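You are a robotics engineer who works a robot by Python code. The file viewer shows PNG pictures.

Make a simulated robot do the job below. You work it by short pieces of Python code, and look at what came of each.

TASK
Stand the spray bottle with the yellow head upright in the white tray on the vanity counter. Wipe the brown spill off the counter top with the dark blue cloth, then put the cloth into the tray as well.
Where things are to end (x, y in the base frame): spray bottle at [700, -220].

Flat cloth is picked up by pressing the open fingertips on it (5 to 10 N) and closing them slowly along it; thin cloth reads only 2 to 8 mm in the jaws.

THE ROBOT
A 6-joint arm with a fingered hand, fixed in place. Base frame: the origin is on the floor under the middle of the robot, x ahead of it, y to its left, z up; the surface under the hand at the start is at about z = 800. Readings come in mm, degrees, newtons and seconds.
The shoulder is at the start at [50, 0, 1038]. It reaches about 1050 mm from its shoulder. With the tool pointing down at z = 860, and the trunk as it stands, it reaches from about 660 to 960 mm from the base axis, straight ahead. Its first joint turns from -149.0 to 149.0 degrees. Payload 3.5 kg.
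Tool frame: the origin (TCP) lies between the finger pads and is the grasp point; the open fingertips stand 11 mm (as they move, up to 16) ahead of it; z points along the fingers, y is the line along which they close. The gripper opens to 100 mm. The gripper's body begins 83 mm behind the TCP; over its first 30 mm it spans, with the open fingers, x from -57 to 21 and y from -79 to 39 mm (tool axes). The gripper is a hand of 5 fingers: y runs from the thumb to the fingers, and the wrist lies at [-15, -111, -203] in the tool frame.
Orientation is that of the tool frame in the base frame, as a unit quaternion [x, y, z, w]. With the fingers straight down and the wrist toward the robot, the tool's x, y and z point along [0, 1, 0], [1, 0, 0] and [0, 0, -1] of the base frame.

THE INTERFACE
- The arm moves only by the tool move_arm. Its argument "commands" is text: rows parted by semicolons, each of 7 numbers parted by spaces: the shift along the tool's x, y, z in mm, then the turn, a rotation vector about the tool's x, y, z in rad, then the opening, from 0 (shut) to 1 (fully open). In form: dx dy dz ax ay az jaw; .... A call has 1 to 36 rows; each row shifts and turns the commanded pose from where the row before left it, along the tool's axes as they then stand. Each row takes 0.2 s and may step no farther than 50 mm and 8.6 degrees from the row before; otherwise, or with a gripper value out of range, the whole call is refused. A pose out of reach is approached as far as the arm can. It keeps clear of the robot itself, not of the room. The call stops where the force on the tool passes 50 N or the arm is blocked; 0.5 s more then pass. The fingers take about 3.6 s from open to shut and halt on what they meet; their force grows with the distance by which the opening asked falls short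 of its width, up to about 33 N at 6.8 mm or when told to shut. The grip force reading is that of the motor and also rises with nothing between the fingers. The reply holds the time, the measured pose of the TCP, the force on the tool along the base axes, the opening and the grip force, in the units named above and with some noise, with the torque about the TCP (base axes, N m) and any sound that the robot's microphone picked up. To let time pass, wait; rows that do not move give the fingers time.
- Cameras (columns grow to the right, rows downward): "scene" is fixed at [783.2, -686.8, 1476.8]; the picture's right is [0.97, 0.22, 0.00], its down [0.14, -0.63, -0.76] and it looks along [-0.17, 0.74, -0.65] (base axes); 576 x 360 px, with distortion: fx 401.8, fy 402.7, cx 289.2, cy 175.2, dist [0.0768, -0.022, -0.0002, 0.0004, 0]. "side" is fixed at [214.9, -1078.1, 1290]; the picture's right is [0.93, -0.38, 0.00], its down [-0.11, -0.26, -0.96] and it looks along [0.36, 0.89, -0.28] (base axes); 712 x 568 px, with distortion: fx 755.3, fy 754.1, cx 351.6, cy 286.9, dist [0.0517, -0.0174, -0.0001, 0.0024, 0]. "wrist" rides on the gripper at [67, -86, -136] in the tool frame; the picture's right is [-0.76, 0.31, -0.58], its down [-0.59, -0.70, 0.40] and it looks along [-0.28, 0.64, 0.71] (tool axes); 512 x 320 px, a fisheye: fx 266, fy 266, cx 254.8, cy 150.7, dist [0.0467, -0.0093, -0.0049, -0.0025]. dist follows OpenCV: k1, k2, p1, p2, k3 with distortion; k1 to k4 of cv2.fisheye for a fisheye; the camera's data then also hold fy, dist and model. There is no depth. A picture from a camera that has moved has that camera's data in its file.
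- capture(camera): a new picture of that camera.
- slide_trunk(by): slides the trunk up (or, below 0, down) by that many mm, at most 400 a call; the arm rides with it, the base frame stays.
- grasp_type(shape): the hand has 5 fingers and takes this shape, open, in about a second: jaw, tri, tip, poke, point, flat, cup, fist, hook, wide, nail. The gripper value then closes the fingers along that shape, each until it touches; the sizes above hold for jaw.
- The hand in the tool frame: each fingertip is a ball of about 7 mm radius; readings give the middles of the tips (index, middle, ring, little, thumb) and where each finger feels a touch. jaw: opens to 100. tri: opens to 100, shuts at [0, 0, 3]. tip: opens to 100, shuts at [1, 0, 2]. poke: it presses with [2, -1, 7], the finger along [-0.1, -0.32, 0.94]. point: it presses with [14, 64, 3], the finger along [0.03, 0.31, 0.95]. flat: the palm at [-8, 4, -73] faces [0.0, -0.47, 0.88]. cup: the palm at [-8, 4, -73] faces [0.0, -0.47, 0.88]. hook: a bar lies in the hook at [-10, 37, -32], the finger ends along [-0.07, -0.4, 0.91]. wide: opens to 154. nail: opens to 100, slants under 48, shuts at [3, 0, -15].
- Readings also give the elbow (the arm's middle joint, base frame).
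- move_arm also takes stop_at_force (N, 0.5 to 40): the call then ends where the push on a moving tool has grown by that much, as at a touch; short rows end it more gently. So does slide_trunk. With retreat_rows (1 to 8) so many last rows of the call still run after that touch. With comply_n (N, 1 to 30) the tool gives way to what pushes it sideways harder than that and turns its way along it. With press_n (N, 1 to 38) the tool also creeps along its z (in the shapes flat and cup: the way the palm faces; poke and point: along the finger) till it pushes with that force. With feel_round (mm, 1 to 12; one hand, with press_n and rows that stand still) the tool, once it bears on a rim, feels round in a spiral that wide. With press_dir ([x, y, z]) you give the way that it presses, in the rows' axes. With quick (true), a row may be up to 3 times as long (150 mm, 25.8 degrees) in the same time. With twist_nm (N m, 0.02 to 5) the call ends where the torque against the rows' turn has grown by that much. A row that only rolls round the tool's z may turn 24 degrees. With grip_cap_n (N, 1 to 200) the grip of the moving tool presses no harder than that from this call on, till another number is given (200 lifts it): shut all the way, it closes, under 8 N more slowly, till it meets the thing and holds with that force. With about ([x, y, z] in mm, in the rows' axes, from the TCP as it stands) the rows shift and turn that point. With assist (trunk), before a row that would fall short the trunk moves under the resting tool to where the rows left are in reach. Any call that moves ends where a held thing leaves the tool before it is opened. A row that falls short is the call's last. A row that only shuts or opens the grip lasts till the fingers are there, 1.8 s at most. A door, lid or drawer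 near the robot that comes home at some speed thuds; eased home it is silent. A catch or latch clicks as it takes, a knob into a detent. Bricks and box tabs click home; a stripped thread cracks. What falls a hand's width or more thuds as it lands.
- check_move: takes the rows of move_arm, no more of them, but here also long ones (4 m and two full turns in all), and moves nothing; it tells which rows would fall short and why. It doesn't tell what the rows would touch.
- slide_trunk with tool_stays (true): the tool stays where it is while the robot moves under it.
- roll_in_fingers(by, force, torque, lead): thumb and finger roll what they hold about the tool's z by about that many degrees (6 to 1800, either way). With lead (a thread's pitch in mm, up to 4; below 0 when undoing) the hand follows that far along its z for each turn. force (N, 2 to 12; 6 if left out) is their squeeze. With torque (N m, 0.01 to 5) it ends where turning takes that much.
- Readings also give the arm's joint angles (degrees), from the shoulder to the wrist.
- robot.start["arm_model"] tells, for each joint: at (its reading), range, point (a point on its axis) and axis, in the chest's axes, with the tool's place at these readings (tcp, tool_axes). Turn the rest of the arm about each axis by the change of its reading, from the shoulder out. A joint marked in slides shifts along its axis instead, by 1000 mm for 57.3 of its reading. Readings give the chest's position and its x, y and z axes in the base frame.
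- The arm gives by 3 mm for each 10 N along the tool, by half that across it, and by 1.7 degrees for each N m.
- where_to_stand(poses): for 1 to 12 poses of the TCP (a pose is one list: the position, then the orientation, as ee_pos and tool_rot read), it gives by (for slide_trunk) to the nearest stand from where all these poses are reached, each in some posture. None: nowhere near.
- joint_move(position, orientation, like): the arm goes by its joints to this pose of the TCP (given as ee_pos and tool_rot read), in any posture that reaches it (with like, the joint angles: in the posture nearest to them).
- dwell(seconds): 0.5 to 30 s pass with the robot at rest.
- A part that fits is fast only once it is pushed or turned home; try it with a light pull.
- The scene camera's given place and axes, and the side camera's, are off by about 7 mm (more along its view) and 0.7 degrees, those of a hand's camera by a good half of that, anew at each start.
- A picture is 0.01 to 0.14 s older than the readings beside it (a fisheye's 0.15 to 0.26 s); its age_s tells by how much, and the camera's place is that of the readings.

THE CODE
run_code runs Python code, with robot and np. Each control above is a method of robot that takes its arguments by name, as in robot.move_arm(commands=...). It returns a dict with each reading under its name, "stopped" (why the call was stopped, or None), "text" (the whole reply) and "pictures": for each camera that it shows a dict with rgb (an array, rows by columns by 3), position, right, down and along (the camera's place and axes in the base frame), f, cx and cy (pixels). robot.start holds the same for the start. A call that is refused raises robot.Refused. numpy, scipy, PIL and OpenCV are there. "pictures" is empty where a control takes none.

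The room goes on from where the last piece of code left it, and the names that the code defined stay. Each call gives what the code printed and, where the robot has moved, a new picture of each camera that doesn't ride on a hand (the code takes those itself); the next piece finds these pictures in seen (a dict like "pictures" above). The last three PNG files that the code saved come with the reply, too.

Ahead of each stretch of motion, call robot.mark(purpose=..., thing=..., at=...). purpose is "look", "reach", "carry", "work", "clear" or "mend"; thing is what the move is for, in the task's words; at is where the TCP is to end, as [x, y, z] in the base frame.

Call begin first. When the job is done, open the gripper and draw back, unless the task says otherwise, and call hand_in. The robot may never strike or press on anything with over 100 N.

Request:
begin()

```text
The code runs in /workdir/runs/start0.
clock: 0.0
ee_pos: [595.6, 163.0, 1075.9]
tool_rot: [0.707, 0.707, -0.001, 0.001]
contact_force: [-0.7, -0.2, -0.5]
ft_torque: [0.0, 0.0, -0.01]
width: 99.9
grasp_force: 0.0
shape: jaw
fingertips: [[6.2, 54.8, -0.2], [-10.9, 57.2, 4.4], [-27.6, 57.1, -0.3], [-43.0, 52.1, -21.1], [-0.1, -57.6, 2.8]]
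joint angles: [-18.7, 117.8, 0.0, 2.1, -11.2, -82.4, 16.6]
elbow: [399.9, 117.9, 1231.9]
trunk travel left (down, up): [-533.0, 177.0]
chest position: [-0.7, 1.2, 1037.8]
chest axes: [[1.0, -0.0002, -0.0005], [0.0002, 1.0, -0.001], [0.0005, 0.001, 1.0]]
at 0 s; pictures: scene, side
```

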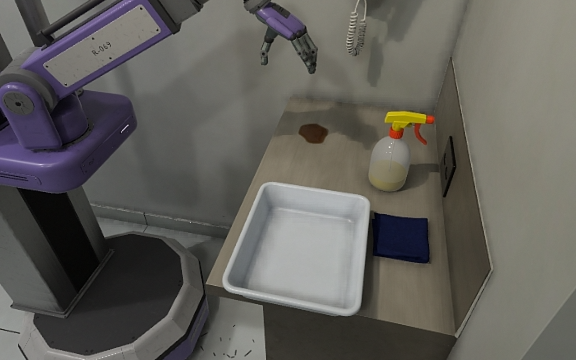

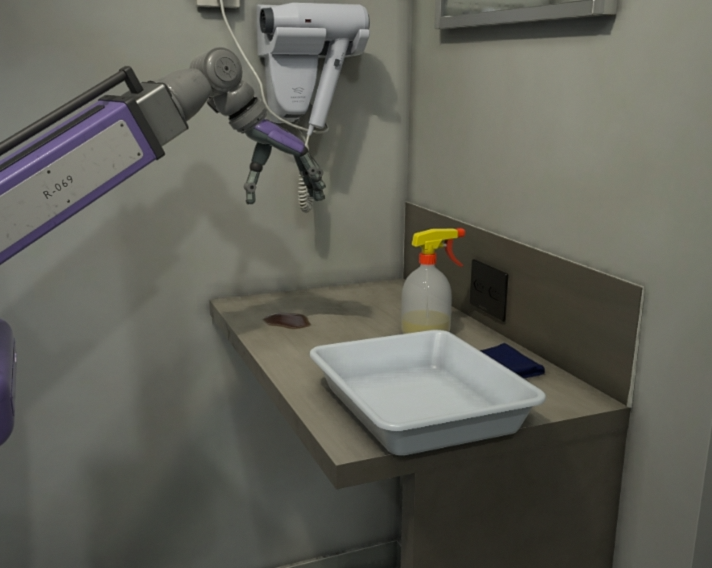

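```python
import cv2, os
from PIL import Image
print(robot.start.keys())
print(robot.start['arm_model'])
for k,p in robot.start['pictures'].items():
    print(k,{a:b for a,b in p.items() if a!='rgb'})
def up(p,name,s=3,box=None):
    im=Image.fromarray(np.asarray(p['rgb']).astype('uint8'))
    if box: im=im.crop(box)
    im=im.resize((int(im.width*s),int(im.height*s)),Image.BICUBIC); im.save(name)
S0=robot.start['pictures']
up(S0['scene'],'a.png',4,(200,80,500,360))
up(S0['side'],'b.png',3,(200,190,660,500))
w=robot.capture(camera='wrist')
print(w.keys())
W0=w['pictures']['wrist']
print({a:b for a,b in W0.items() if a!='rgb'})
up(W0,'c.png',2)
```

```text
dict_keys(['stopped', 'text', 'clock', 'ee_pos', 'tool_rot', 'contact_force', 'ft_torque', 'width', 'grasp_force', 'shape', 'fingertips', 'joint angles', 'elbow', 'trunk travel left (down, up)', 'chest position', 'chest axes', 'pictures', 'arm_model'])
{'at': [-18.67, 117.82, 0.0, 2.15, -11.21, -82.44, 16.61], 'range': [[-147.0, 147.0], [38.0, 138.0], [0.0, 0.0], [0.0, 19.0], [-164.0, 164.0], [-115.0, 115.0], [-172.0, 172.0]], 'point': [[49.5, -0.9, -129.7], [49.5, -1.1, 0.3], [351.0, 100.7, 168.6], [399.2, 116.9, 195.5], [399.2, 116.9, 195.5], [482.9, 145.2, 242.2], [522.1, 145.3, 190.3]], 'axis': [[0.0005, 0.001, -1.0], [0.3202, -0.9474, -0.0008], [0.0, 0.0, 0.0], [0.8376, 0.2827, 0.4674], [0.8376, 0.2827, 0.4674], [0.228, -0.9585, 0.1711], [0.6022, 0.0007, -0.7983]], 'slides': [False, False, False, True, False, False, False], 'tcp': [594.2, 160.4, 39.3], 'tool_axes': [[0.0002, 1.0, 0.001], [1.0, -0.0002, 0.0005], [0.0005, 0.001, -1.0]]}
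scene {'position': array([ 783.2, -686.8, 1476.8]), 'right': array([0.9745, 0.2243, 0.    ]), 'down': array([ 0.1449, -0.6294, -0.7635]), 'along': array([-0.1713,  0.744 , -0.6458]), 'f': 401.8, 'cx': 289.2, 'cy': 175.2, 'fy': 402.7, 'dist': array([ 0.0768, -0.022 , -0.0002,  0.0004,  0.    ]), 'model': 'radial', 'age_s': 0.02}
wrist {'position': array([ 509.3,  228.8, 1212.4]), 'right': array([ 0.306 , -0.7562,  0.5785]), 'down': array([-0.7028, -0.5893, -0.3985]), 'along': array([ 0.6422, -0.2846, -0.7118]), 'f': 266.0, 'cx': 254.8, 'cy': 150.7, 'fy': 266.0, 'dist': array([ 0.0467, -0.0093, -0.0049, -0.0025]), 'model': 'fisheye', 'age_s': 0.215}
side {'position': array([  214.9, -1078.1,  1290. ]), 'right': array([ 0.9254, -0.3789,  0.    ]), 'down': array([-0.1054, -0.2573, -0.9606]), 'along': array([ 0.364 ,  0.8889, -0.2781]), 'f': 755.3, 'cx': 351.6, 'cy': 286.9, 'fy': 754.1, 'dist': array([ 0.0517, -0.0174, -0.0001,  0.0024,  0.    ]), 'model': 'radial', 'age_s': 0.033}
dict_keys(['stopped', 'text', 'taken', 'pictures'])
{'position': array([ 509.3,  228.8, 1212.4]), 'right': array([ 0.306 , -0.7562,  0.5785]), 'down': array([-0.7028, -0.5893, -0.3985]), 'along': array([ 0.6422, -0.2846, -0.7118]), 'f': 266.0, 'cx': 254.8, 'cy': 150.7, 'fy': 266.0, 'dist': array([ 0.0467, -0.0093, -0.0049, -0.0025]), 'model': 'fisheye', 'age_s': 0.215}
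at 0 s; pictures: a.png, b.png, c.png
```

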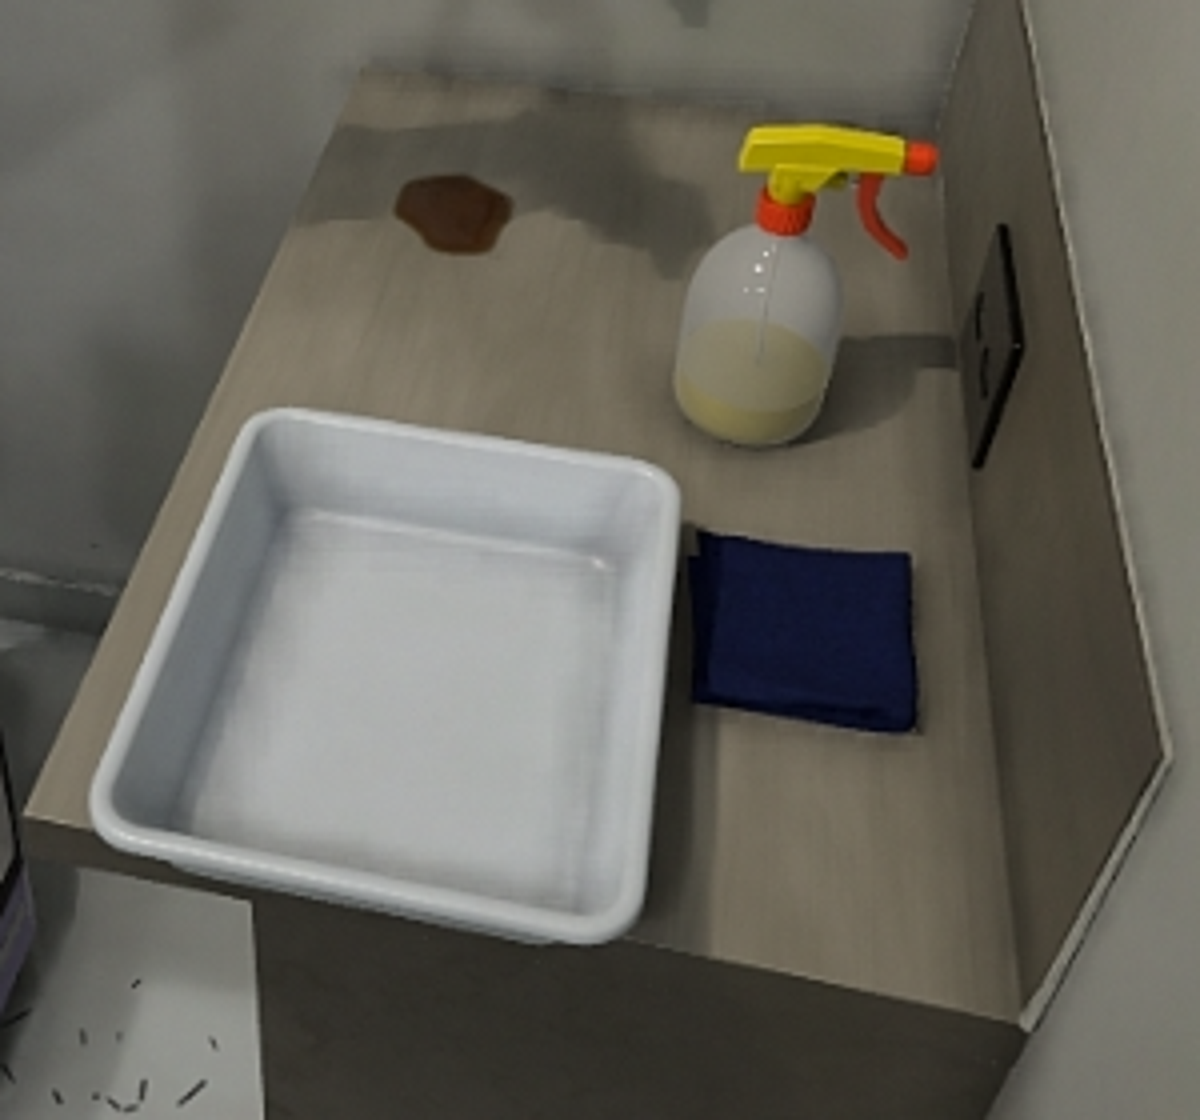

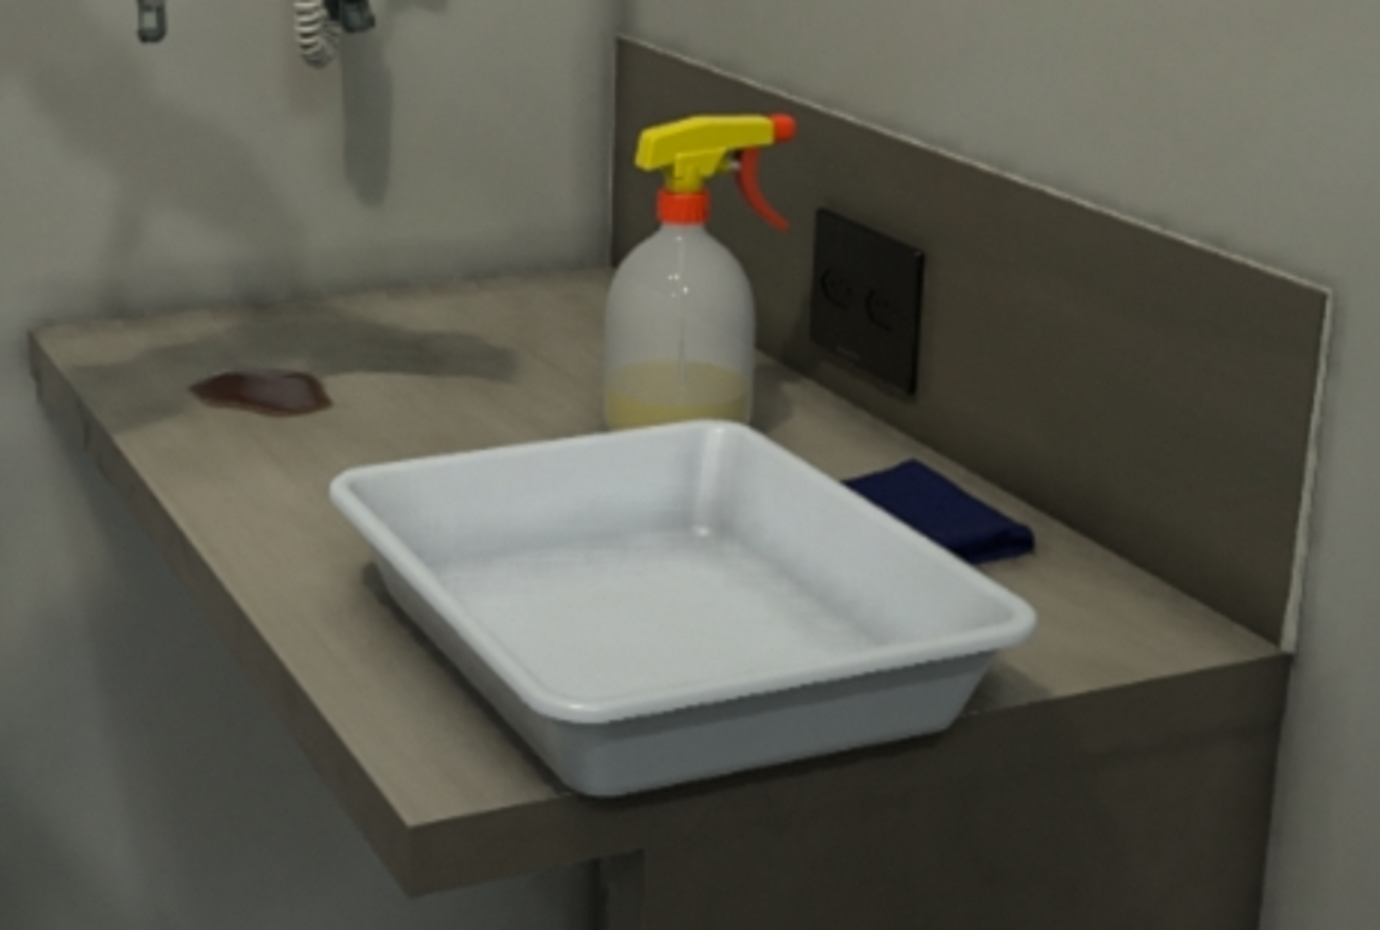

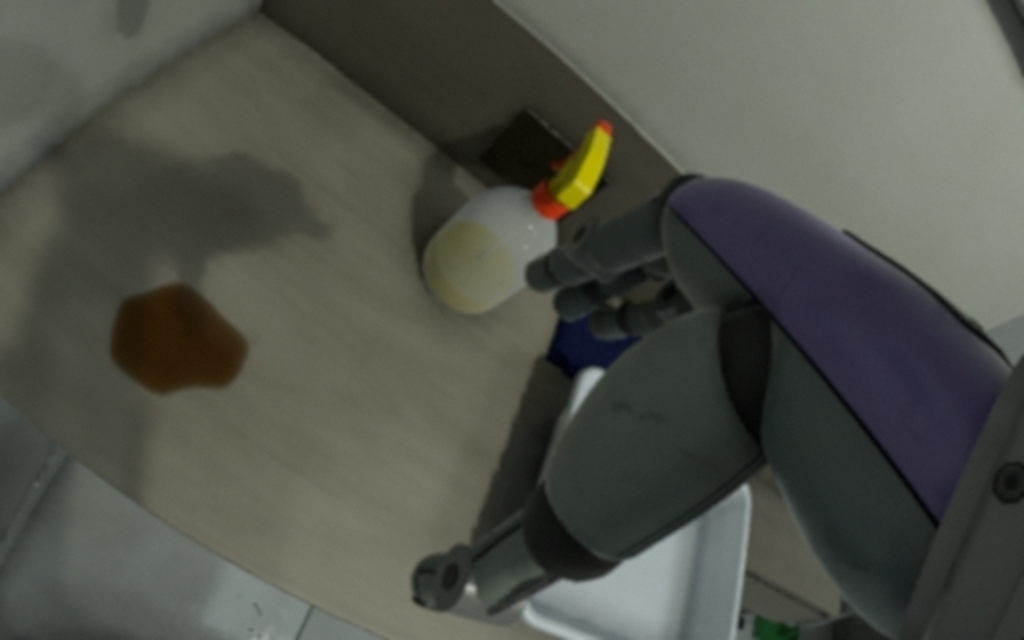

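```python
from scipy.spatial.transform import Rotation as Rot, Slerp
np.set_printoptions(precision=1,suppress=True)
def Kof(p): return np.array([[p['f'],0,p['cx']],[0,p['fy'],p['cy']],[0,0,1.]])
def Rc(p): return np.array([p['right'],p['down'],p['along']],float)
def ray(p,u,v):
    pt=np.array([[[u,v]]],float)
    if p['model']=='fisheye': n=cv2.fisheye.undistortPoints(pt,Kof(p),np.array(p['dist'],float))[0,0]
    else: n=cv2.undistortPoints(pt,Kof(p),np.array(p['dist'],float))[0,0]
    d=Rc(p).T@np.array([n[0],n[1],1.]); return np.array(p['position'],float),d/np.linalg.norm(d)
def proj(p,X):
    X=np.atleast_2d(np.array(X,float)); c=(X-np.array(p['position']))@Rc(p).T
    if p['model']=='fisheye': o=cv2.fisheye.projectPoints(c[None],np.zeros(3),np.zeros(3),Kof(p),np.array(p['dist'],float))[0]
    else: o=cv2.projectPoints(c,np.zeros(3),np.zeros(3),Kof(p),np.array(p['dist'],float))[0]
    return o.reshape(-1,2)
def onz(p,u,v,z):
    o,d=ray(p,u,v); return o+d*(z-o[2])/d[2]
def tri(*obs):
    A=np.zeros((3,3));b=np.zeros(3);rs=[]
    for p,u,v in obs:
        o,d=ray(p,u,v);M=np.eye(3)-np.outer(d,d);A+=M;b+=M@o;rs.append((o,M))
    X=np.linalg.solve(A,b); return X,np.array([np.linalg.norm(M@(X-o)) for o,M in rs])
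sc,sd=S0['scene'],S0['side']
A=lambda x,y:(sc,200+(x+.5)/4-.5,80+(y+.5)/4-.5)
B=lambda x,y:(sd,200+(x+.5)/3-.5,190+(y+.5)/3-.5)
C=lambda x,y:(W0,(x+.5)/2-.5,(y+.5)/2-.5)
print('counter front right',tri(A(25,815),B(412,828)))
print('counter back right',tri(A(1022,1022),B(1284,652)))
print('counter front left',tri(A(363,68),B(32,330)))
print('counter back left',tri(B(612,268),C(262,10)))
print('splash top',tri(A(1167,760),B(1328,292)))
print('nozzle',tri(A(936,158),B(795,127),C(606,122)))
print('collar',tri(A(785,212),B(683,207),C(551,199)))
print('head back',tri(A(745,150),B(641,150)))
print('spill',tri(A(454,213),B(263,392),C(177,338)))
print('cloth back-left corner',tri(A(909,553),B(914,460)))
print('cloth back-right corner',tri(A(916,728),B(1033,548)))
for n,a,b in [('tray FL',(262,418),(338,482)),('tray BL',(668,475),(728,424)),('tray BR',(625,925),(1030,625)),('tray FR',(105,830),(565,712))]:
    print(n,tri(A(*a),B(*b)))
for a in [(697,530),(909,553),(916,728),(693,702)]: print('cloth',onz(*A(*a),805))
for a in [(395,208),(420,178),(465,175),(513,205),(490,252),(440,250)]: print('spill',onz(*A(*a),800))
for a in [(110,345),(125,300),(180,283),(248,345),(228,385),(160,393)]: print('spillw',onz(*C(*a),800))
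for a in [(290,515),(605,565),(570,915),(180,830)]: print('tray floor',onz(*A(*a),803))
print('bottle liquid centre',tri(A(755,363),B(680,382)))
up(sc,'a.png',8,(355,100,450,200))
up(sd,'b.png',8,(385,215,485,345))
```

```text
counter front right (array([ 522.4, -270.7,  805. ]), array([3.5, 3.5]))
counter back right (array([ 983.9, -270.4,  805.2]), array([4.3, 4.3]))
counter front left (array([521.2, 469.1, 813.6]), array([0.3, 0.3]))
counter back left (array([999.3, 501.6, 802.4]), array([2.3, 2.3]))
splash top (array([ 987.5, -270.5,  990.6]), array([3.9, 3.9]))
nozzle (array([930.2, 126.5, 998.5]), array([9.6, 6. , 8.9]))
collar (array([855.7, 126.2, 952.1]), array([7.5, 3.4, 6.3]))
head back (array([820.5, 109.9, 994.5]), array([1., 1.]))
spill (array([636.4, 298.2, 804.4]), array([7.5, 3. , 5.3]))
cloth back-left corner (array([942. , -10.4, 822.3]), array([3., 3.]))
cloth back-right corner (array([ 944.8, -122.3,  809.3]), array([3.5, 3.5]))
tray FL (array([576.4, -30.1, 867.5]), array([1.8, 1.8]))
tray BL (array([806.2, -28.6, 869.1]), array([3., 3.]))
tray BR (array([ 810.4, -299.5,  861. ]), array([3.2, 3.2]))
tray FR (array([ 580.1, -303.3,  861.4]), array([1.1, 1.1]))
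cloth [826.8   2.  805. ]
cloth [944.8  11.  805. ]
cloth [ 944.1 -115.1  805. ]
cloth [ 832.9 -124.8  805. ]
spill [585.3 295.1 800. ]
spill [595.5 339.1 800. ]
spill [628.3 350.8 800. ]
spill [670.5 318.6 800. ]
spill [663.6 255.5 800. ]
spill [628.  249.9 800. ]
spillw [604.8 340.2 800. ]
spillw [640.  354.3 800. ]
spillw [680.1 329.4 800. ]
spillw [672.9 254.5 800. ]
spillw [636.1 249.  800. ]
spillw [599.4 287.5 800. ]
tray floor [592.3 -37.7 803. ]
tray floor [777.9 -36.  803. ]
tray floor [ 785.7 -260.4  803. ]
tray floor [ 595.4 -257.8  803. ]
bottle liquid centre (array([850.3, 110.3, 845. ]), array([2.5, 2.5]))
at 0 s; pictures: a.png, b.png
```

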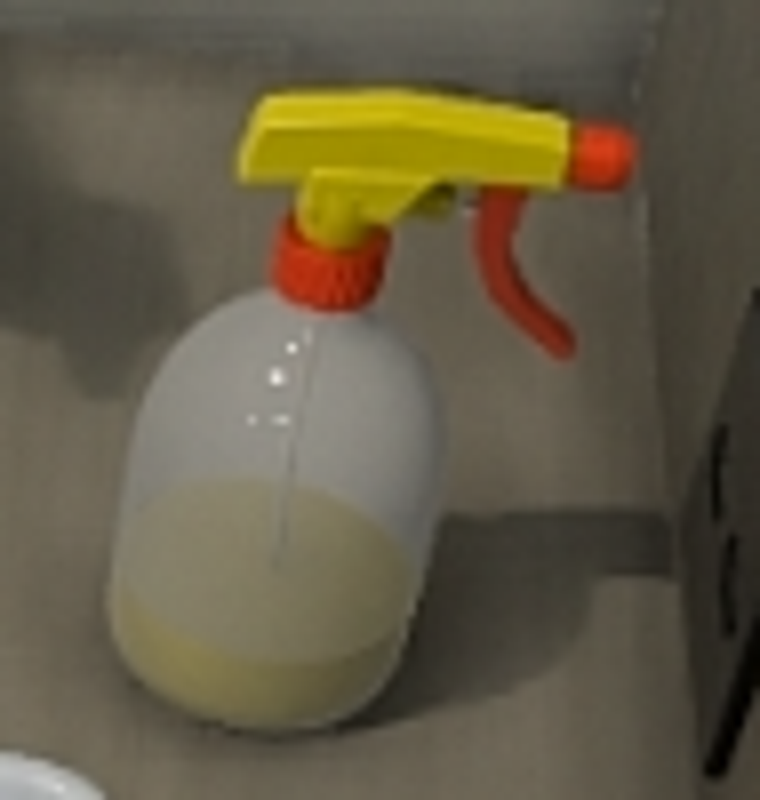

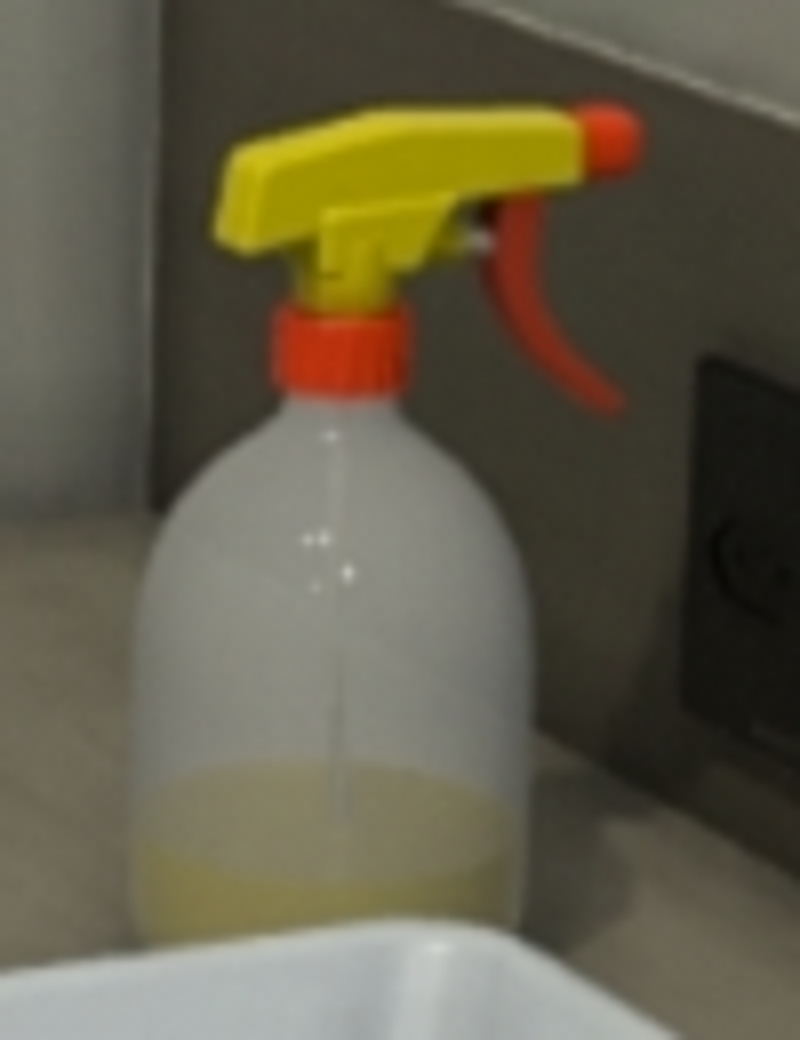

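```python
from PIL import ImageDraw
st=robot.start
def toolR(r): return Rot.from_quat(r['tool_rot']).as_matrix()
def tips(r): return np.array(r['ee_pos'])+np.array(r['fingertips'])@toolR(r).T
def show(p,name,s,box=None,pts=None,gain=1.0,lines=None):
    a=np.clip(np.asarray(p['rgb']).astype(float)*gain,0,255).astype('uint8')
    im=Image.fromarray(a)
    if box is None: box=(0,0,im.width,im.height)
    im=im.crop(box); im=im.resize((int(im.width*s),int(im.height*s)),Image.BICUBIC)
    d=ImageDraw.Draw(im)
    f=lambda X:[((u-box[0]+.5)*s-.5,(v-box[1]+.5)*s-.5) for u,v in proj(p,X)]
    if pts is not None:
        for x,y in f(pts): d.ellipse([x-3,y-3,x+3,y+3],outline=(0,255,0))
    for L in (lines or []): d.line(f(L),fill=(255,0,255))
    im.save(name)
def avg(cam,n=6):
    ps=[robot.capture(camera=cam)['pictures'][cam] for i in range(n)]
    p=dict(ps[-1]); p['rgb']=np.mean([np.asarray(q['rgb'],float) for q in ps],0); return p
sc0,sd0,w0=avg('scene',4),avg('side',4),avg('wrist',4)
show(sc0,'a.png',10,(240,0,340,90),tips(st),1.6)
show(sd0,'b.png',10,(230,120,340,220),tips(st),1.6)
show(w0,'c.png',5,(190,40,390,320),tips(st),1.6)
print(tips(st))
```

```text
[[ 650.4  169.2 1076.1]
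 [ 652.8  152.1 1071.5]
 [ 652.7  135.4 1076.3]
 [ 647.7  120.1 1097.1]
 [ 538.   162.9 1073.1]]
at 0 s; pictures: a.png, b.png, c.png
```

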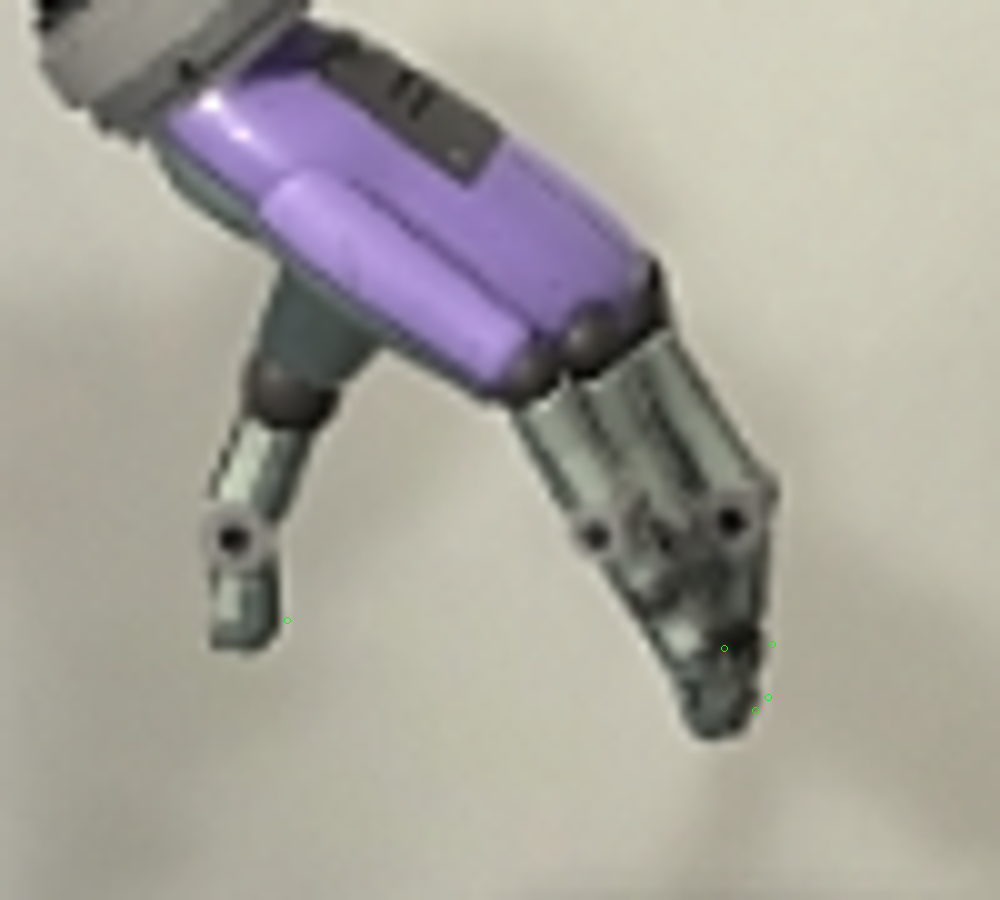

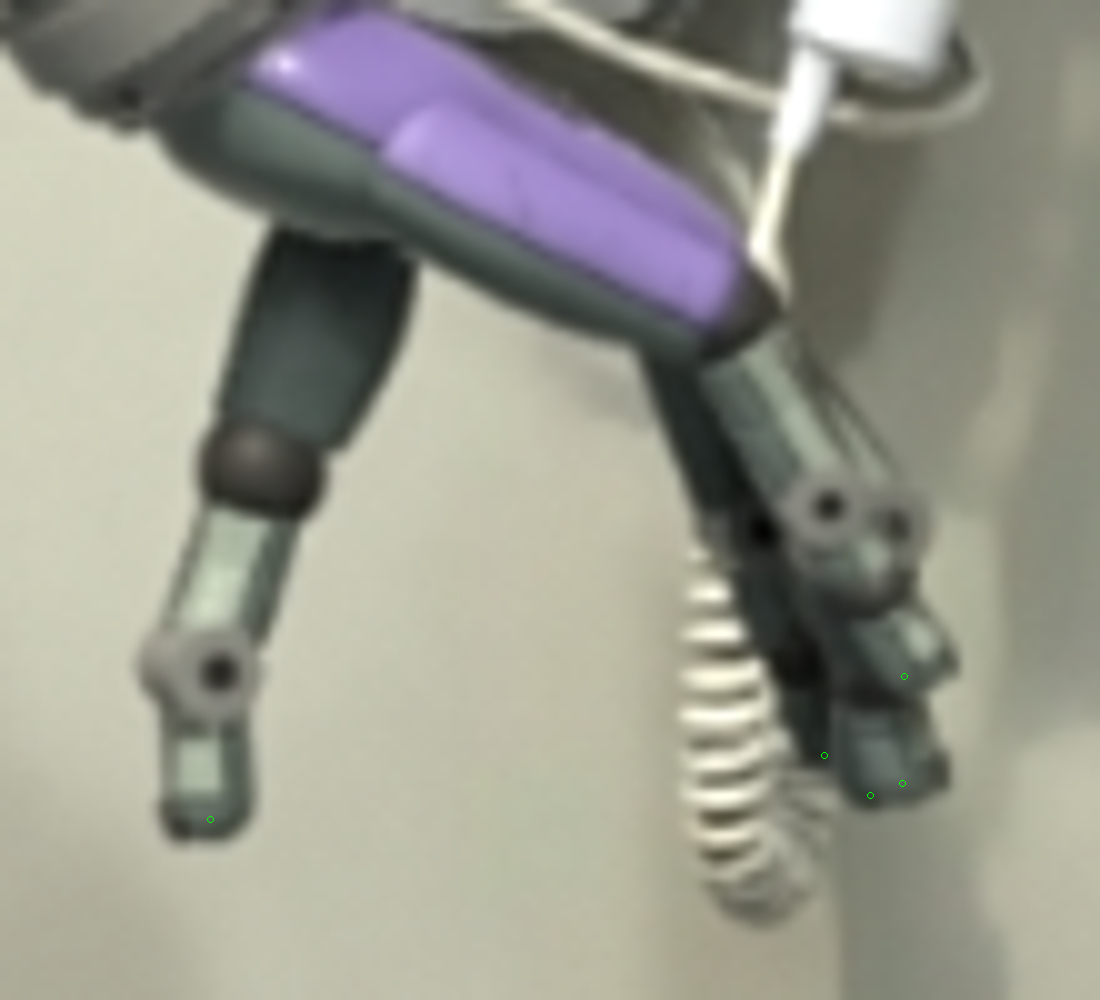

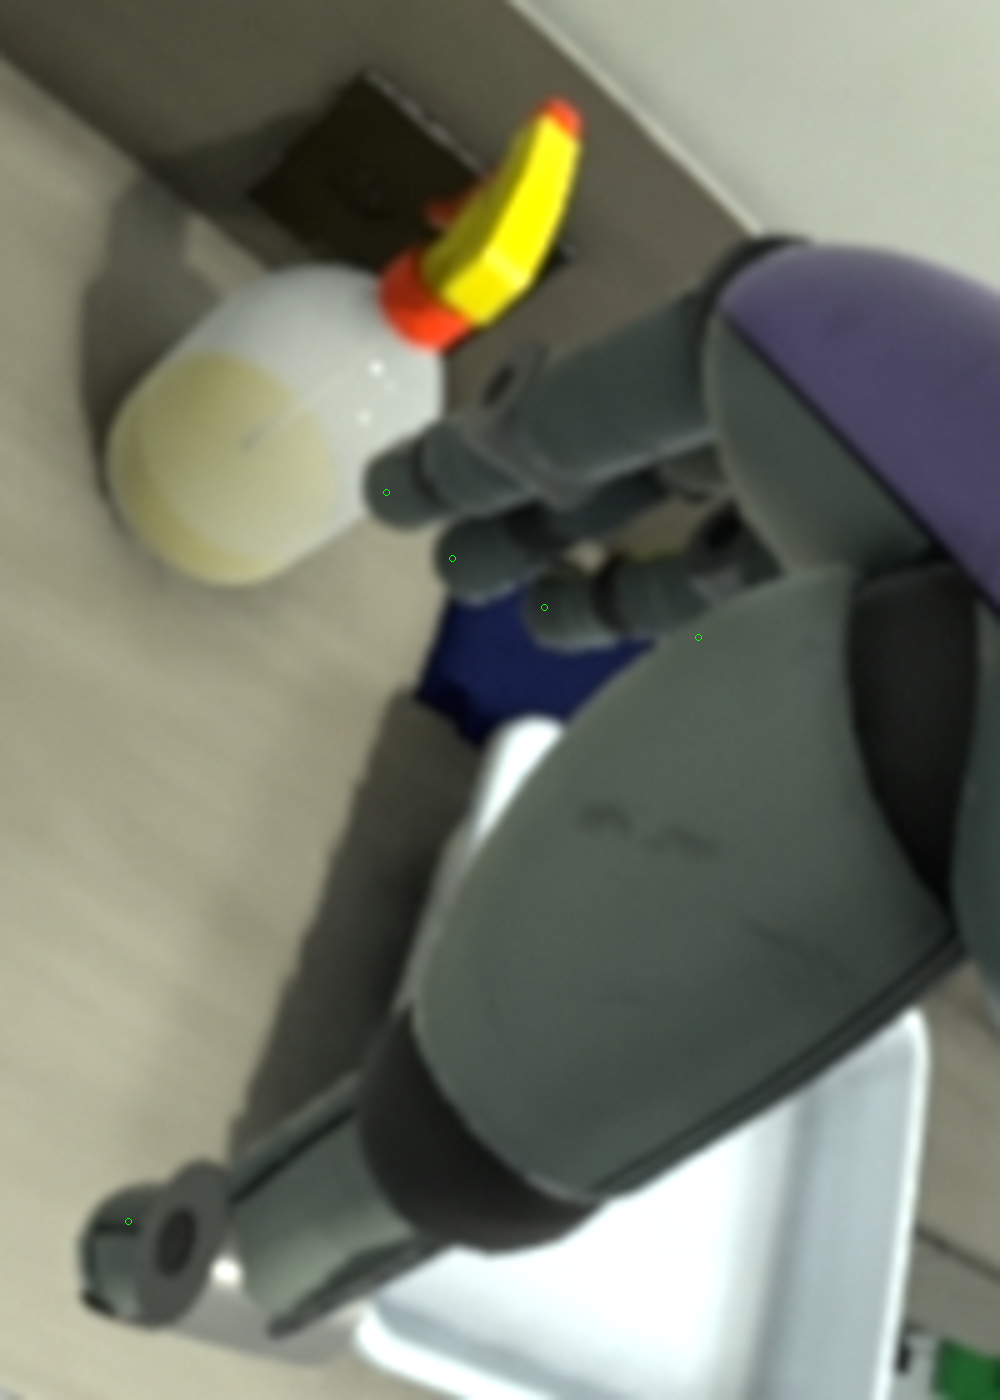

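```python
from scipy.optimize import least_squares
def px(x,y,s,ox,oy): return (ox+(x+.5)/s-.5,oy+(y+.5)/s-.5)
a4=lambda x,y:('scene',)+px(x,y,4,200,80); b3=lambda x,y:('side',)+px(x,y,3,200,190); c2=lambda x,y:('w0',)+px(x,y,2,0,0)
a8=lambda x,y:('scene',)+px(x,y,8,355,100); b8=lambda x,y:('side',)+px(x,y,8,385,215); c5=lambda x,y:('w0',)+px(x,y,5,190,40)
a10=lambda x,y:('scene',)+px(x,y,10,240,0); b10=lambda x,y:('side',)+px(x,y,10,230,120)
T=tips(st)
known=[(T[4],a10(245,620),.7),(T[2],a10(718,708),.7),(T[4],b10(207,802),1),(T[3],b10(918,655),1),(T[2],b10(910,765),1),
       (T[0],c5(402,488),2),(T[1],c5(472,562),2),(T[2],c5(560,610),2),(T[4],c5(130,1245),3)]
ties={'collar':[a8(331,262),b8(342,350),c5(428,298)],
 'nozzle':[a8(600,157),b8(606,140),c5(558,120)],
 'trig':[a8(566,349),b8(612,405),c5(436,213)],
 'cFR':[a4(25,815),b3(412,828)],'cBR':[a4(1022,1022),b3(1284,652)],'cFL':[a4(363,68),b3(32,330)],
 'cBL':[b3(612,268),c2(262,10)],'splash':[a4(1167,760),b3(1328,292)],
 'spill':[a4(454,213),b3(263,392),c2(177,338)],
 'sockTL':[a4(1003,226),b3(820,209),c5(368,72)],'sockTR':[a4(1021,345),b3(922,251),c5(570,255)],
 'sockBL':[b3(810,338),c5(247,192)],'sockBR':[a4(977,467),b3(912,396)],
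 'liq':[a8(265,570),b8(330,822),c5(236,460)],
 'clothFL':[a4(697,530),c5(416,694)]}
onplane=['cFR','cBR','cFL','cBL','spill']
cams={'scene':sc0,'side':sd0,'w0':w0}
def adj(p,q):
    p=dict(p);R=Rc(p);R2=Rot.from_rotvec(q[3:6]).as_matrix()@R
    p['position']=np.array(p['position'])+R.T@q[:3];p['right'],p['down'],p['along']=R2;return p
def bundle(zc=800,zs=3):
    names=list(ties)
    X0=np.array([tri(*[(cams[c],u,v) for c,u,v in ties[n]])[0] for n in names])
    ix=lambda c:{'scene':0,'side':1}.get(c,2)
    def res(x):
        q=x[:18].reshape(3,6);cs={c:adj(cams[c],q[ix(c)]) for c in cams};X=x[19:].reshape(-1,3);r=[]
        for i,k in enumerate([1,1,.55]): r+=list(q[i,:3]/(np.array([4,4,7])*k))+list(q[i,3:]/(np.radians(.45)*k))
        for P,(c,u,v),s in known: r+=list((proj(cs[c],P)[0]-[u,v])/s)
        for n,P in zip(names,X):
            for c,u,v in ties[n]: r+=list((proj(cs[c],P)[0]-[u,v])/.7)
            if n in onplane: r.append((P[2]-x[18])/.7)
        r.append((x[18]-zc)/zs)
        return np.array(r)
    s=least_squares(res,np.r_[np.zeros(18),zc,X0.ravel()],loss='soft_l1',x_scale='jac')
    print('cost',s.cost,'z',s.x[18]);q=s.x[:18].reshape(3,6);print(q[:,:3],np.degrees(q[:,3:]))
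    cs={c:adj(cams[c],q[ix(c)]) for c in cams}
    for n,P in zip(names,s.x[19:].reshape(-1,3)): print(n,P,[np.round(np.linalg.norm(proj(cs[c],P)[0]-[u,v]),1) for c,u,v in ties[n]])
    return q
Q=bundle()
fix=lambda p,c:adj(p,Q[{'scene':0,'side':1,'wrist':2}[c]])
sc,sd,W0=fix(sc0,'scene'),fix(sd0,'side'),fix(w0,'wrist')
for n,a,b in [('tray FL',(262,418),(338,482)),('tray BL',(668,475),(728,424)),('tray BR',(625,925),(1030,625)),('tray FR',(105,830),(565,712))]:
    print(n,tri(A(*a),B(*b)))
print('floor highlight',tri(A(600,563),B(703,531)))
for b in [(600,797),(945,730)]: print('tray bottom',onz(*B(*b),801))
for a in [(290,515),(605,565),(570,915),(180,830)]: print('tray floor',onz(*A(*a),803))
print('cloth back-left corner',tri(A(909,553),B(914,460)))
print('cloth back-right corner',tri(A(916,728),B(1033,548)))
show(sc,'a.png',10,(360,200,445,275),None,2.5)
show(sd,'b.png',12,(470,335,555,390),None,2.5)
```

```text
cost 13.036360063656918 z 799.4226040541797
[[ 1.6  0.3 -4.7]
 [-1.2 -1.7  5.7]
 [-1.4 -0.4  5.2]] [[ 0.  -0.6  0.3]
 [ 0.2 -0.   0.4]
 [ 0.2  0.2  0.1]]
collar [860.7 129.5 949.8] [np.float64(0.2), np.float64(0.3), np.float64(0.3)]
nozzle [926.8 129.4 995. ] [np.float64(0.8), np.float64(0.6), np.float64(1.3)]
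trig [933.2 132.2 929. ] [np.float64(0.9), np.float64(0.3), np.float64(0.4)]
cFR [ 528.4 -265.3  799.2] [np.float64(0.4), np.float64(0.5)]
cBR [ 996.3 -262.1  799.4] [np.float64(0.1), np.float64(0.1)]
cFL [528.3 497.8 799.4] [np.float64(0.2), np.float64(0.1)]
cBL [997.  499.1 799.5] [np.float64(0.4), np.float64(0.5)]
splash [ 999.3 -260.4  985.9] [np.float64(0.3), np.float64(0.3)]
spill [641.6 301.5 799.6] [np.float64(0.2), np.float64(0.5), np.float64(0.1)]
sockTL [991.1 183.5 922.7] [np.float64(0.2), np.float64(0.1), np.float64(0.3)]
sockTR [992.5  66.9 922.8] [np.float64(0.1), np.float64(0.5), np.float64(0.9)]
sockBL [990.  185.3 833.4] [np.float64(0.2), np.float64(0.2)]
sockBR [993.4  68.8 829.1] [np.float64(0.4), np.float64(0.3)]
liq [860.9 129.8 833.1] [np.float64(0.3), np.float64(0.6), np.float64(1.2)]
clothFL [840.5   4.8 805.3] [np.float64(0.5), np.float64(0.5)]
tray FL (array([582.8, -18. , 859. ]), array([0.4, 0.4]))
tray BL (array([816.7, -13.6, 860.2]), array([0.2, 0.2]))
tray BR (array([ 819.1, -292.5,  855.6]), array([0.6, 0.6]))
tray FR (array([ 585.9, -297.5,  855.8]), array([2.1, 2.1]))
floor highlight (array([787.4, -41.8, 810.7]), array([0.6, 0.6]))
tray bottom [ 612.6 -274.7  801. ]
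tray bottom [ 788.6 -275.7  801. ]
tray floor [603.9 -37.4 803. ]
tray floor [790.  -34.5 803. ]
tray floor [ 797.  -260.4  803. ]
tray floor [ 606.2 -258.3  803. ]
cloth back-left corner (array([956.5,   6.8, 812.3]), array([0.3, 0.3]))
cloth back-right corner (array([ 958.2, -109.4,  800.8]), array([0.3, 0.3]))
at 0 s; pictures: a.png, b.png
```

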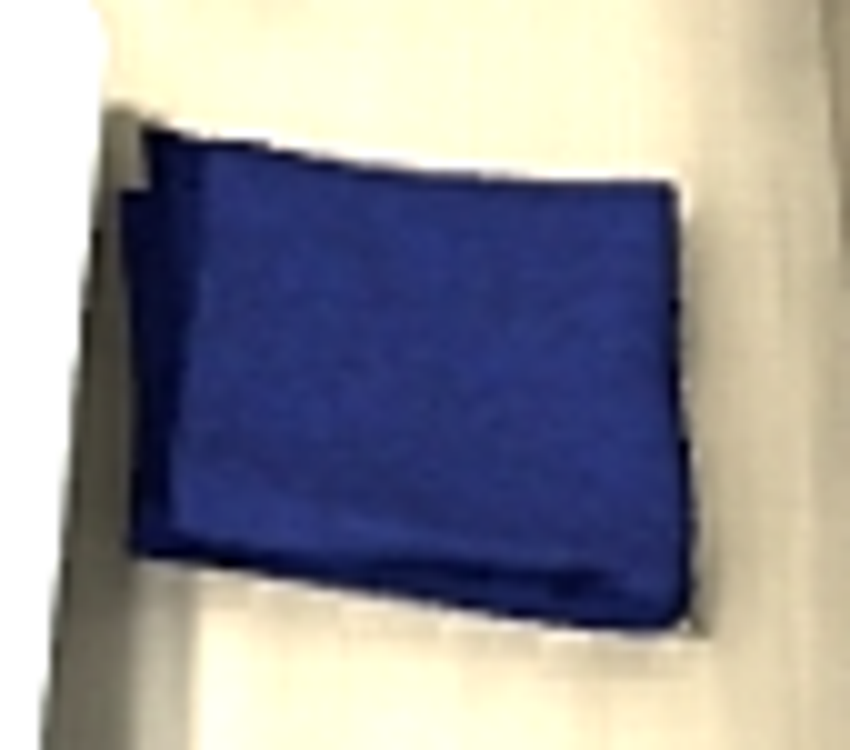

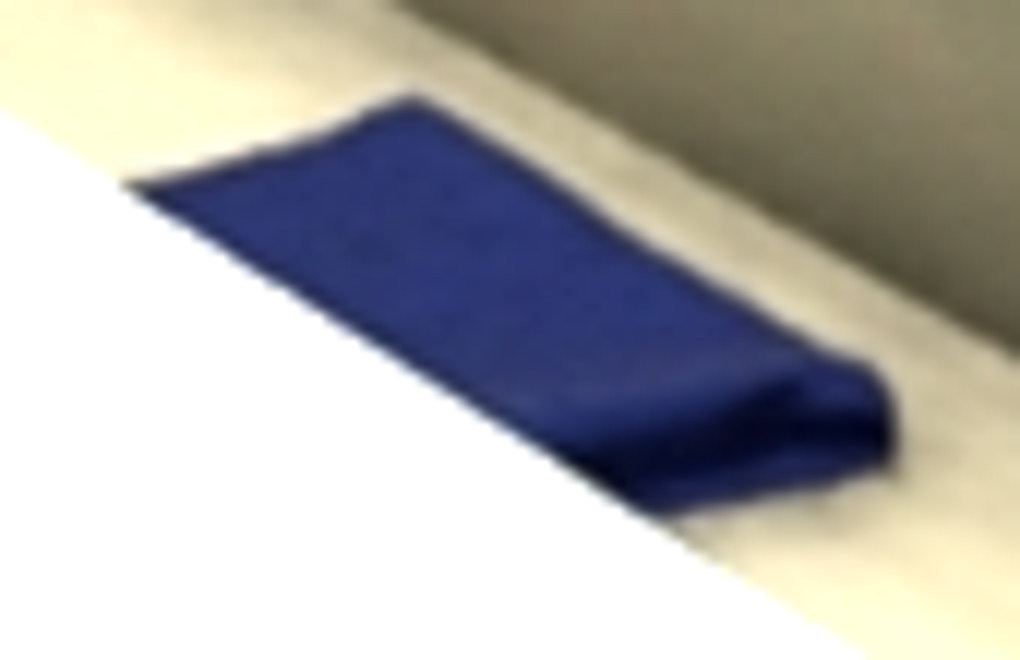

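```python
from scipy.interpolate import CubicSpline
cur=dict(robot.start)
R0=Rot.from_matrix(np.array([[0,1,0],[1,0,0],[0,0,-1.]]).T)
def ori(yaw=0,tilt=0): # yaw about base z, then lean fingers forward about base y
    return Rot.from_euler('y',-tilt,degrees=True)*Rot.from_euler('z',yaw,degrees=True)*R0
def pose(): return np.array(cur['ee_pos'],float),Rot.from_quat(cur['tool_rot'])
def rows_from(ps,Rs,js,start=None):
    p,R=start or pose();out=[]
    for q,S,j in zip(ps,Rs,js):
        d=R.inv().apply(q-p);a=(R.inv()*S).as_rotvec()
        out.append('%.2f %.2f %.2f %.5f %.5f %.5f %.3f'%(*d,*a,j));p,R=q,S
    return '; '.join(out)
def rounded(P,r):
    P=[np.array(p,float) for p in P];out=[P[0]]
    for a,b,c in zip(P,P[1:],P[2:]):
        la,lc=np.linalg.norm(a-b),np.linalg.norm(c-b)
        s=b+(a-b)*min(r/la,.5);e=b+(c-b)*min(r/lc,.5)
        out+=[(1-t)**2*s+2*t*(1-t)*b+t*t*e for t in np.linspace(0,1,15)]
    return np.array(out+[P[-1]])
def plan(wps,R1=None,j0=1,j1=None,step=30,r=50,rot=(0,1),jaw=(0,1),start=None,deg=6.5,n=None):
    p,R=start or pose();R1=R if R1 is None else R1;j1=j0 if j1 is None else j1
    D=rounded([p]+list(wps),r);s=np.r_[0,np.cumsum(np.linalg.norm(np.diff(D,axis=0),axis=1))];L=s[-1]
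    ang=np.degrees((R.inv()*R1).magnitude())
    if n is None: n=int(np.ceil(max(L/step,ang/deg/(rot[1]-rot[0]),1)))+2
    w=np.minimum(1,np.minimum(np.arange(1,n+1),np.arange(n,0,-1))/3.);u=np.cumsum(w)/w.sum()
    ps=np.array([np.interp(u*L,s,D[:,k]) for k in range(3)]).T
    sl=Slerp([0,1],Rot.concatenate([R,R1]));f=lambda ab:np.clip((u-ab[0])/(ab[1]-ab[0]),0,1)
    return rows_from(ps,[sl(t) for t in f(rot)],j0+(j1-j0)*f(jaw),(p,R))
def do(cmd,quiet=False,**k):
    global cur
    r=robot.move_arm(commands=cmd,**k);cur=r
    if not quiet: print(r['text'])
    return r
Rb=ori(-90,25);G=np.array([861,129.5,991.]);zb=Rb.apply([0,0,1]);PRE=G-60*zb
print(Rb.as_matrix().round(2),PRE)
c1=plan([[760,135,1085],PRE],Rb,1,.65,r=80)
print(robot.check_move(commands=c1)['text'])
ps=np.array([PRE,G,G+[0,0,100],[700,-216,1091],[700,-216,992],[675,-216,1060],[897,-45,900],[897,-45,808],[897,-45,980],[641,220,980],[641,220,815],[610,220,815],[610,380,815]])
print(robot.check_move(commands=rows_from(ps,[Rb]*6+[R0]*7,[.6]*13))['text'])
print('cord',tri((sc,354,53),(sd,305,211)),tri((sc,356,10),(sd,309,150)))
```

```text
[[ 0.9  0.   0.4]
 [ 0.  -1.  -0. ]
 [ 0.4  0.  -0.9]] [ 835.6  129.5 1045.4]
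every row is in reach
fingertips at the last pose, as now bent (base frame): [[840.0, 73.0, 1049.0], [826.0, 71.0, 1038.0], [809.0, 71.0, 1034.0], [787.0, 75.0, 1047.0], [836.0, 186.0, 1044.0]]
every row is in reach
fingertips at the last pose, as now bent (base frame): [[664.0, 385.0, 817.0], [666.0, 368.0, 813.0], [666.0, 351.0, 817.0], [662.0, 336.0, 837.0], [551.0, 379.0, 814.0]]
cord (array([727.1, 440.5, 993.9]), array([1.8, 1.8])) (array([ 720.9,  391.6, 1127.5]), array([1.4, 1.4]))
at 0 s; pictures: scene, side
```

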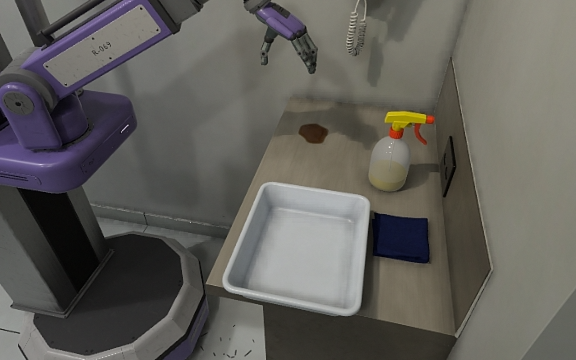

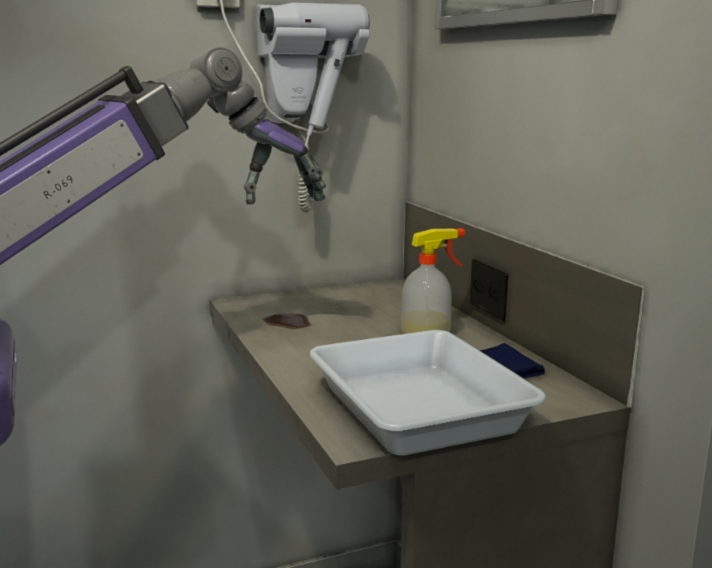

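```python
robot.mark(purpose='reach',thing='spray bottle with the yellow head',at=G.tolist())
cur=robot.grasp_type(shape='tri');print(cur['text'])
do(plan([[760,135,1085],PRE],Rb,1,.65,r=80))
w1=avg('wrist',3);cams['w1']=w1
head=np.array([[860.7,129.5,949.8],[926.8,129.4,995],[933.2,132.2,929],[861,129.5,1005]])
show(fix(w1,'wrist'),'c.png',2.5,None,np.r_[head,tips(cur)],1.4)
```

```text
clock: 0.9
ee_pos: [595.3, 163.0, 1076.2]
tool_rot: [0.707, 0.707, -0.002, 0.0]
contact_force: [-0.3, -1.0, 0.0]
ft_torque: [-0.01, 0.0, 0.06]
width: 99.6
grasp_force: 0.1
shape: tri
fingertips: [[9.2, 54.5, -0.3], [-8.6, 56.7, 4.4], [-23.2, -15.1, -34.2], [-34.7, -13.8, -41.4], [-0.1, -57.6, 2.8]]
joint angles: [-18.7, 117.9, 0.0, 2.1, -11.3, -82.5, 16.6]
elbow: [399.9, 117.9, 1231.9]
trunk travel left (down, up): [-533.0, 177.0]
chest position: [-0.7, 1.2, 1037.8]
chest axes: [[1.0, 0.0, -0.0005], [0.0, 1.0, -0.001], [0.0005, 0.001, 1.0]]
clock: 5.5
ee_pos: [836.0, 128.4, 1046.5]
tool_rot: [0.976, 0.003, 0.216, 0.0]
contact_force: [-0.9, 0.7, 0.9]
ft_torque: [0.03, 0.0, -0.02]
width: 65.7
grasp_force: 0.1
shape: tri
fingertips: [[7.6, 39.1, 3.9], [-7.5, 40.2, 4.8], [-24.4, -16.9, -41.2], [-33.6, -16.1, -48.3], [-1.0, -40.4, 2.9]]
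joint angles: [-19.2, 104.4, 0.0, 15.4, -42.9, -93.4, 110.4]
elbow: [644.8, 205.9, 1196.6]
joints allow a turn about the tool's z of: [40.0, -220.0]
trunk travel left (down, up): [-533.0, 177.0]
chest position: [0.5, 0.8, 1038.2]
chest axes: [[1.0, 0.0, -0.0011], [0.0, 1.0, -0.0011], [0.0011, 0.0011, 1.0]]
at 6 s; pictures: scene, side, c.png
```

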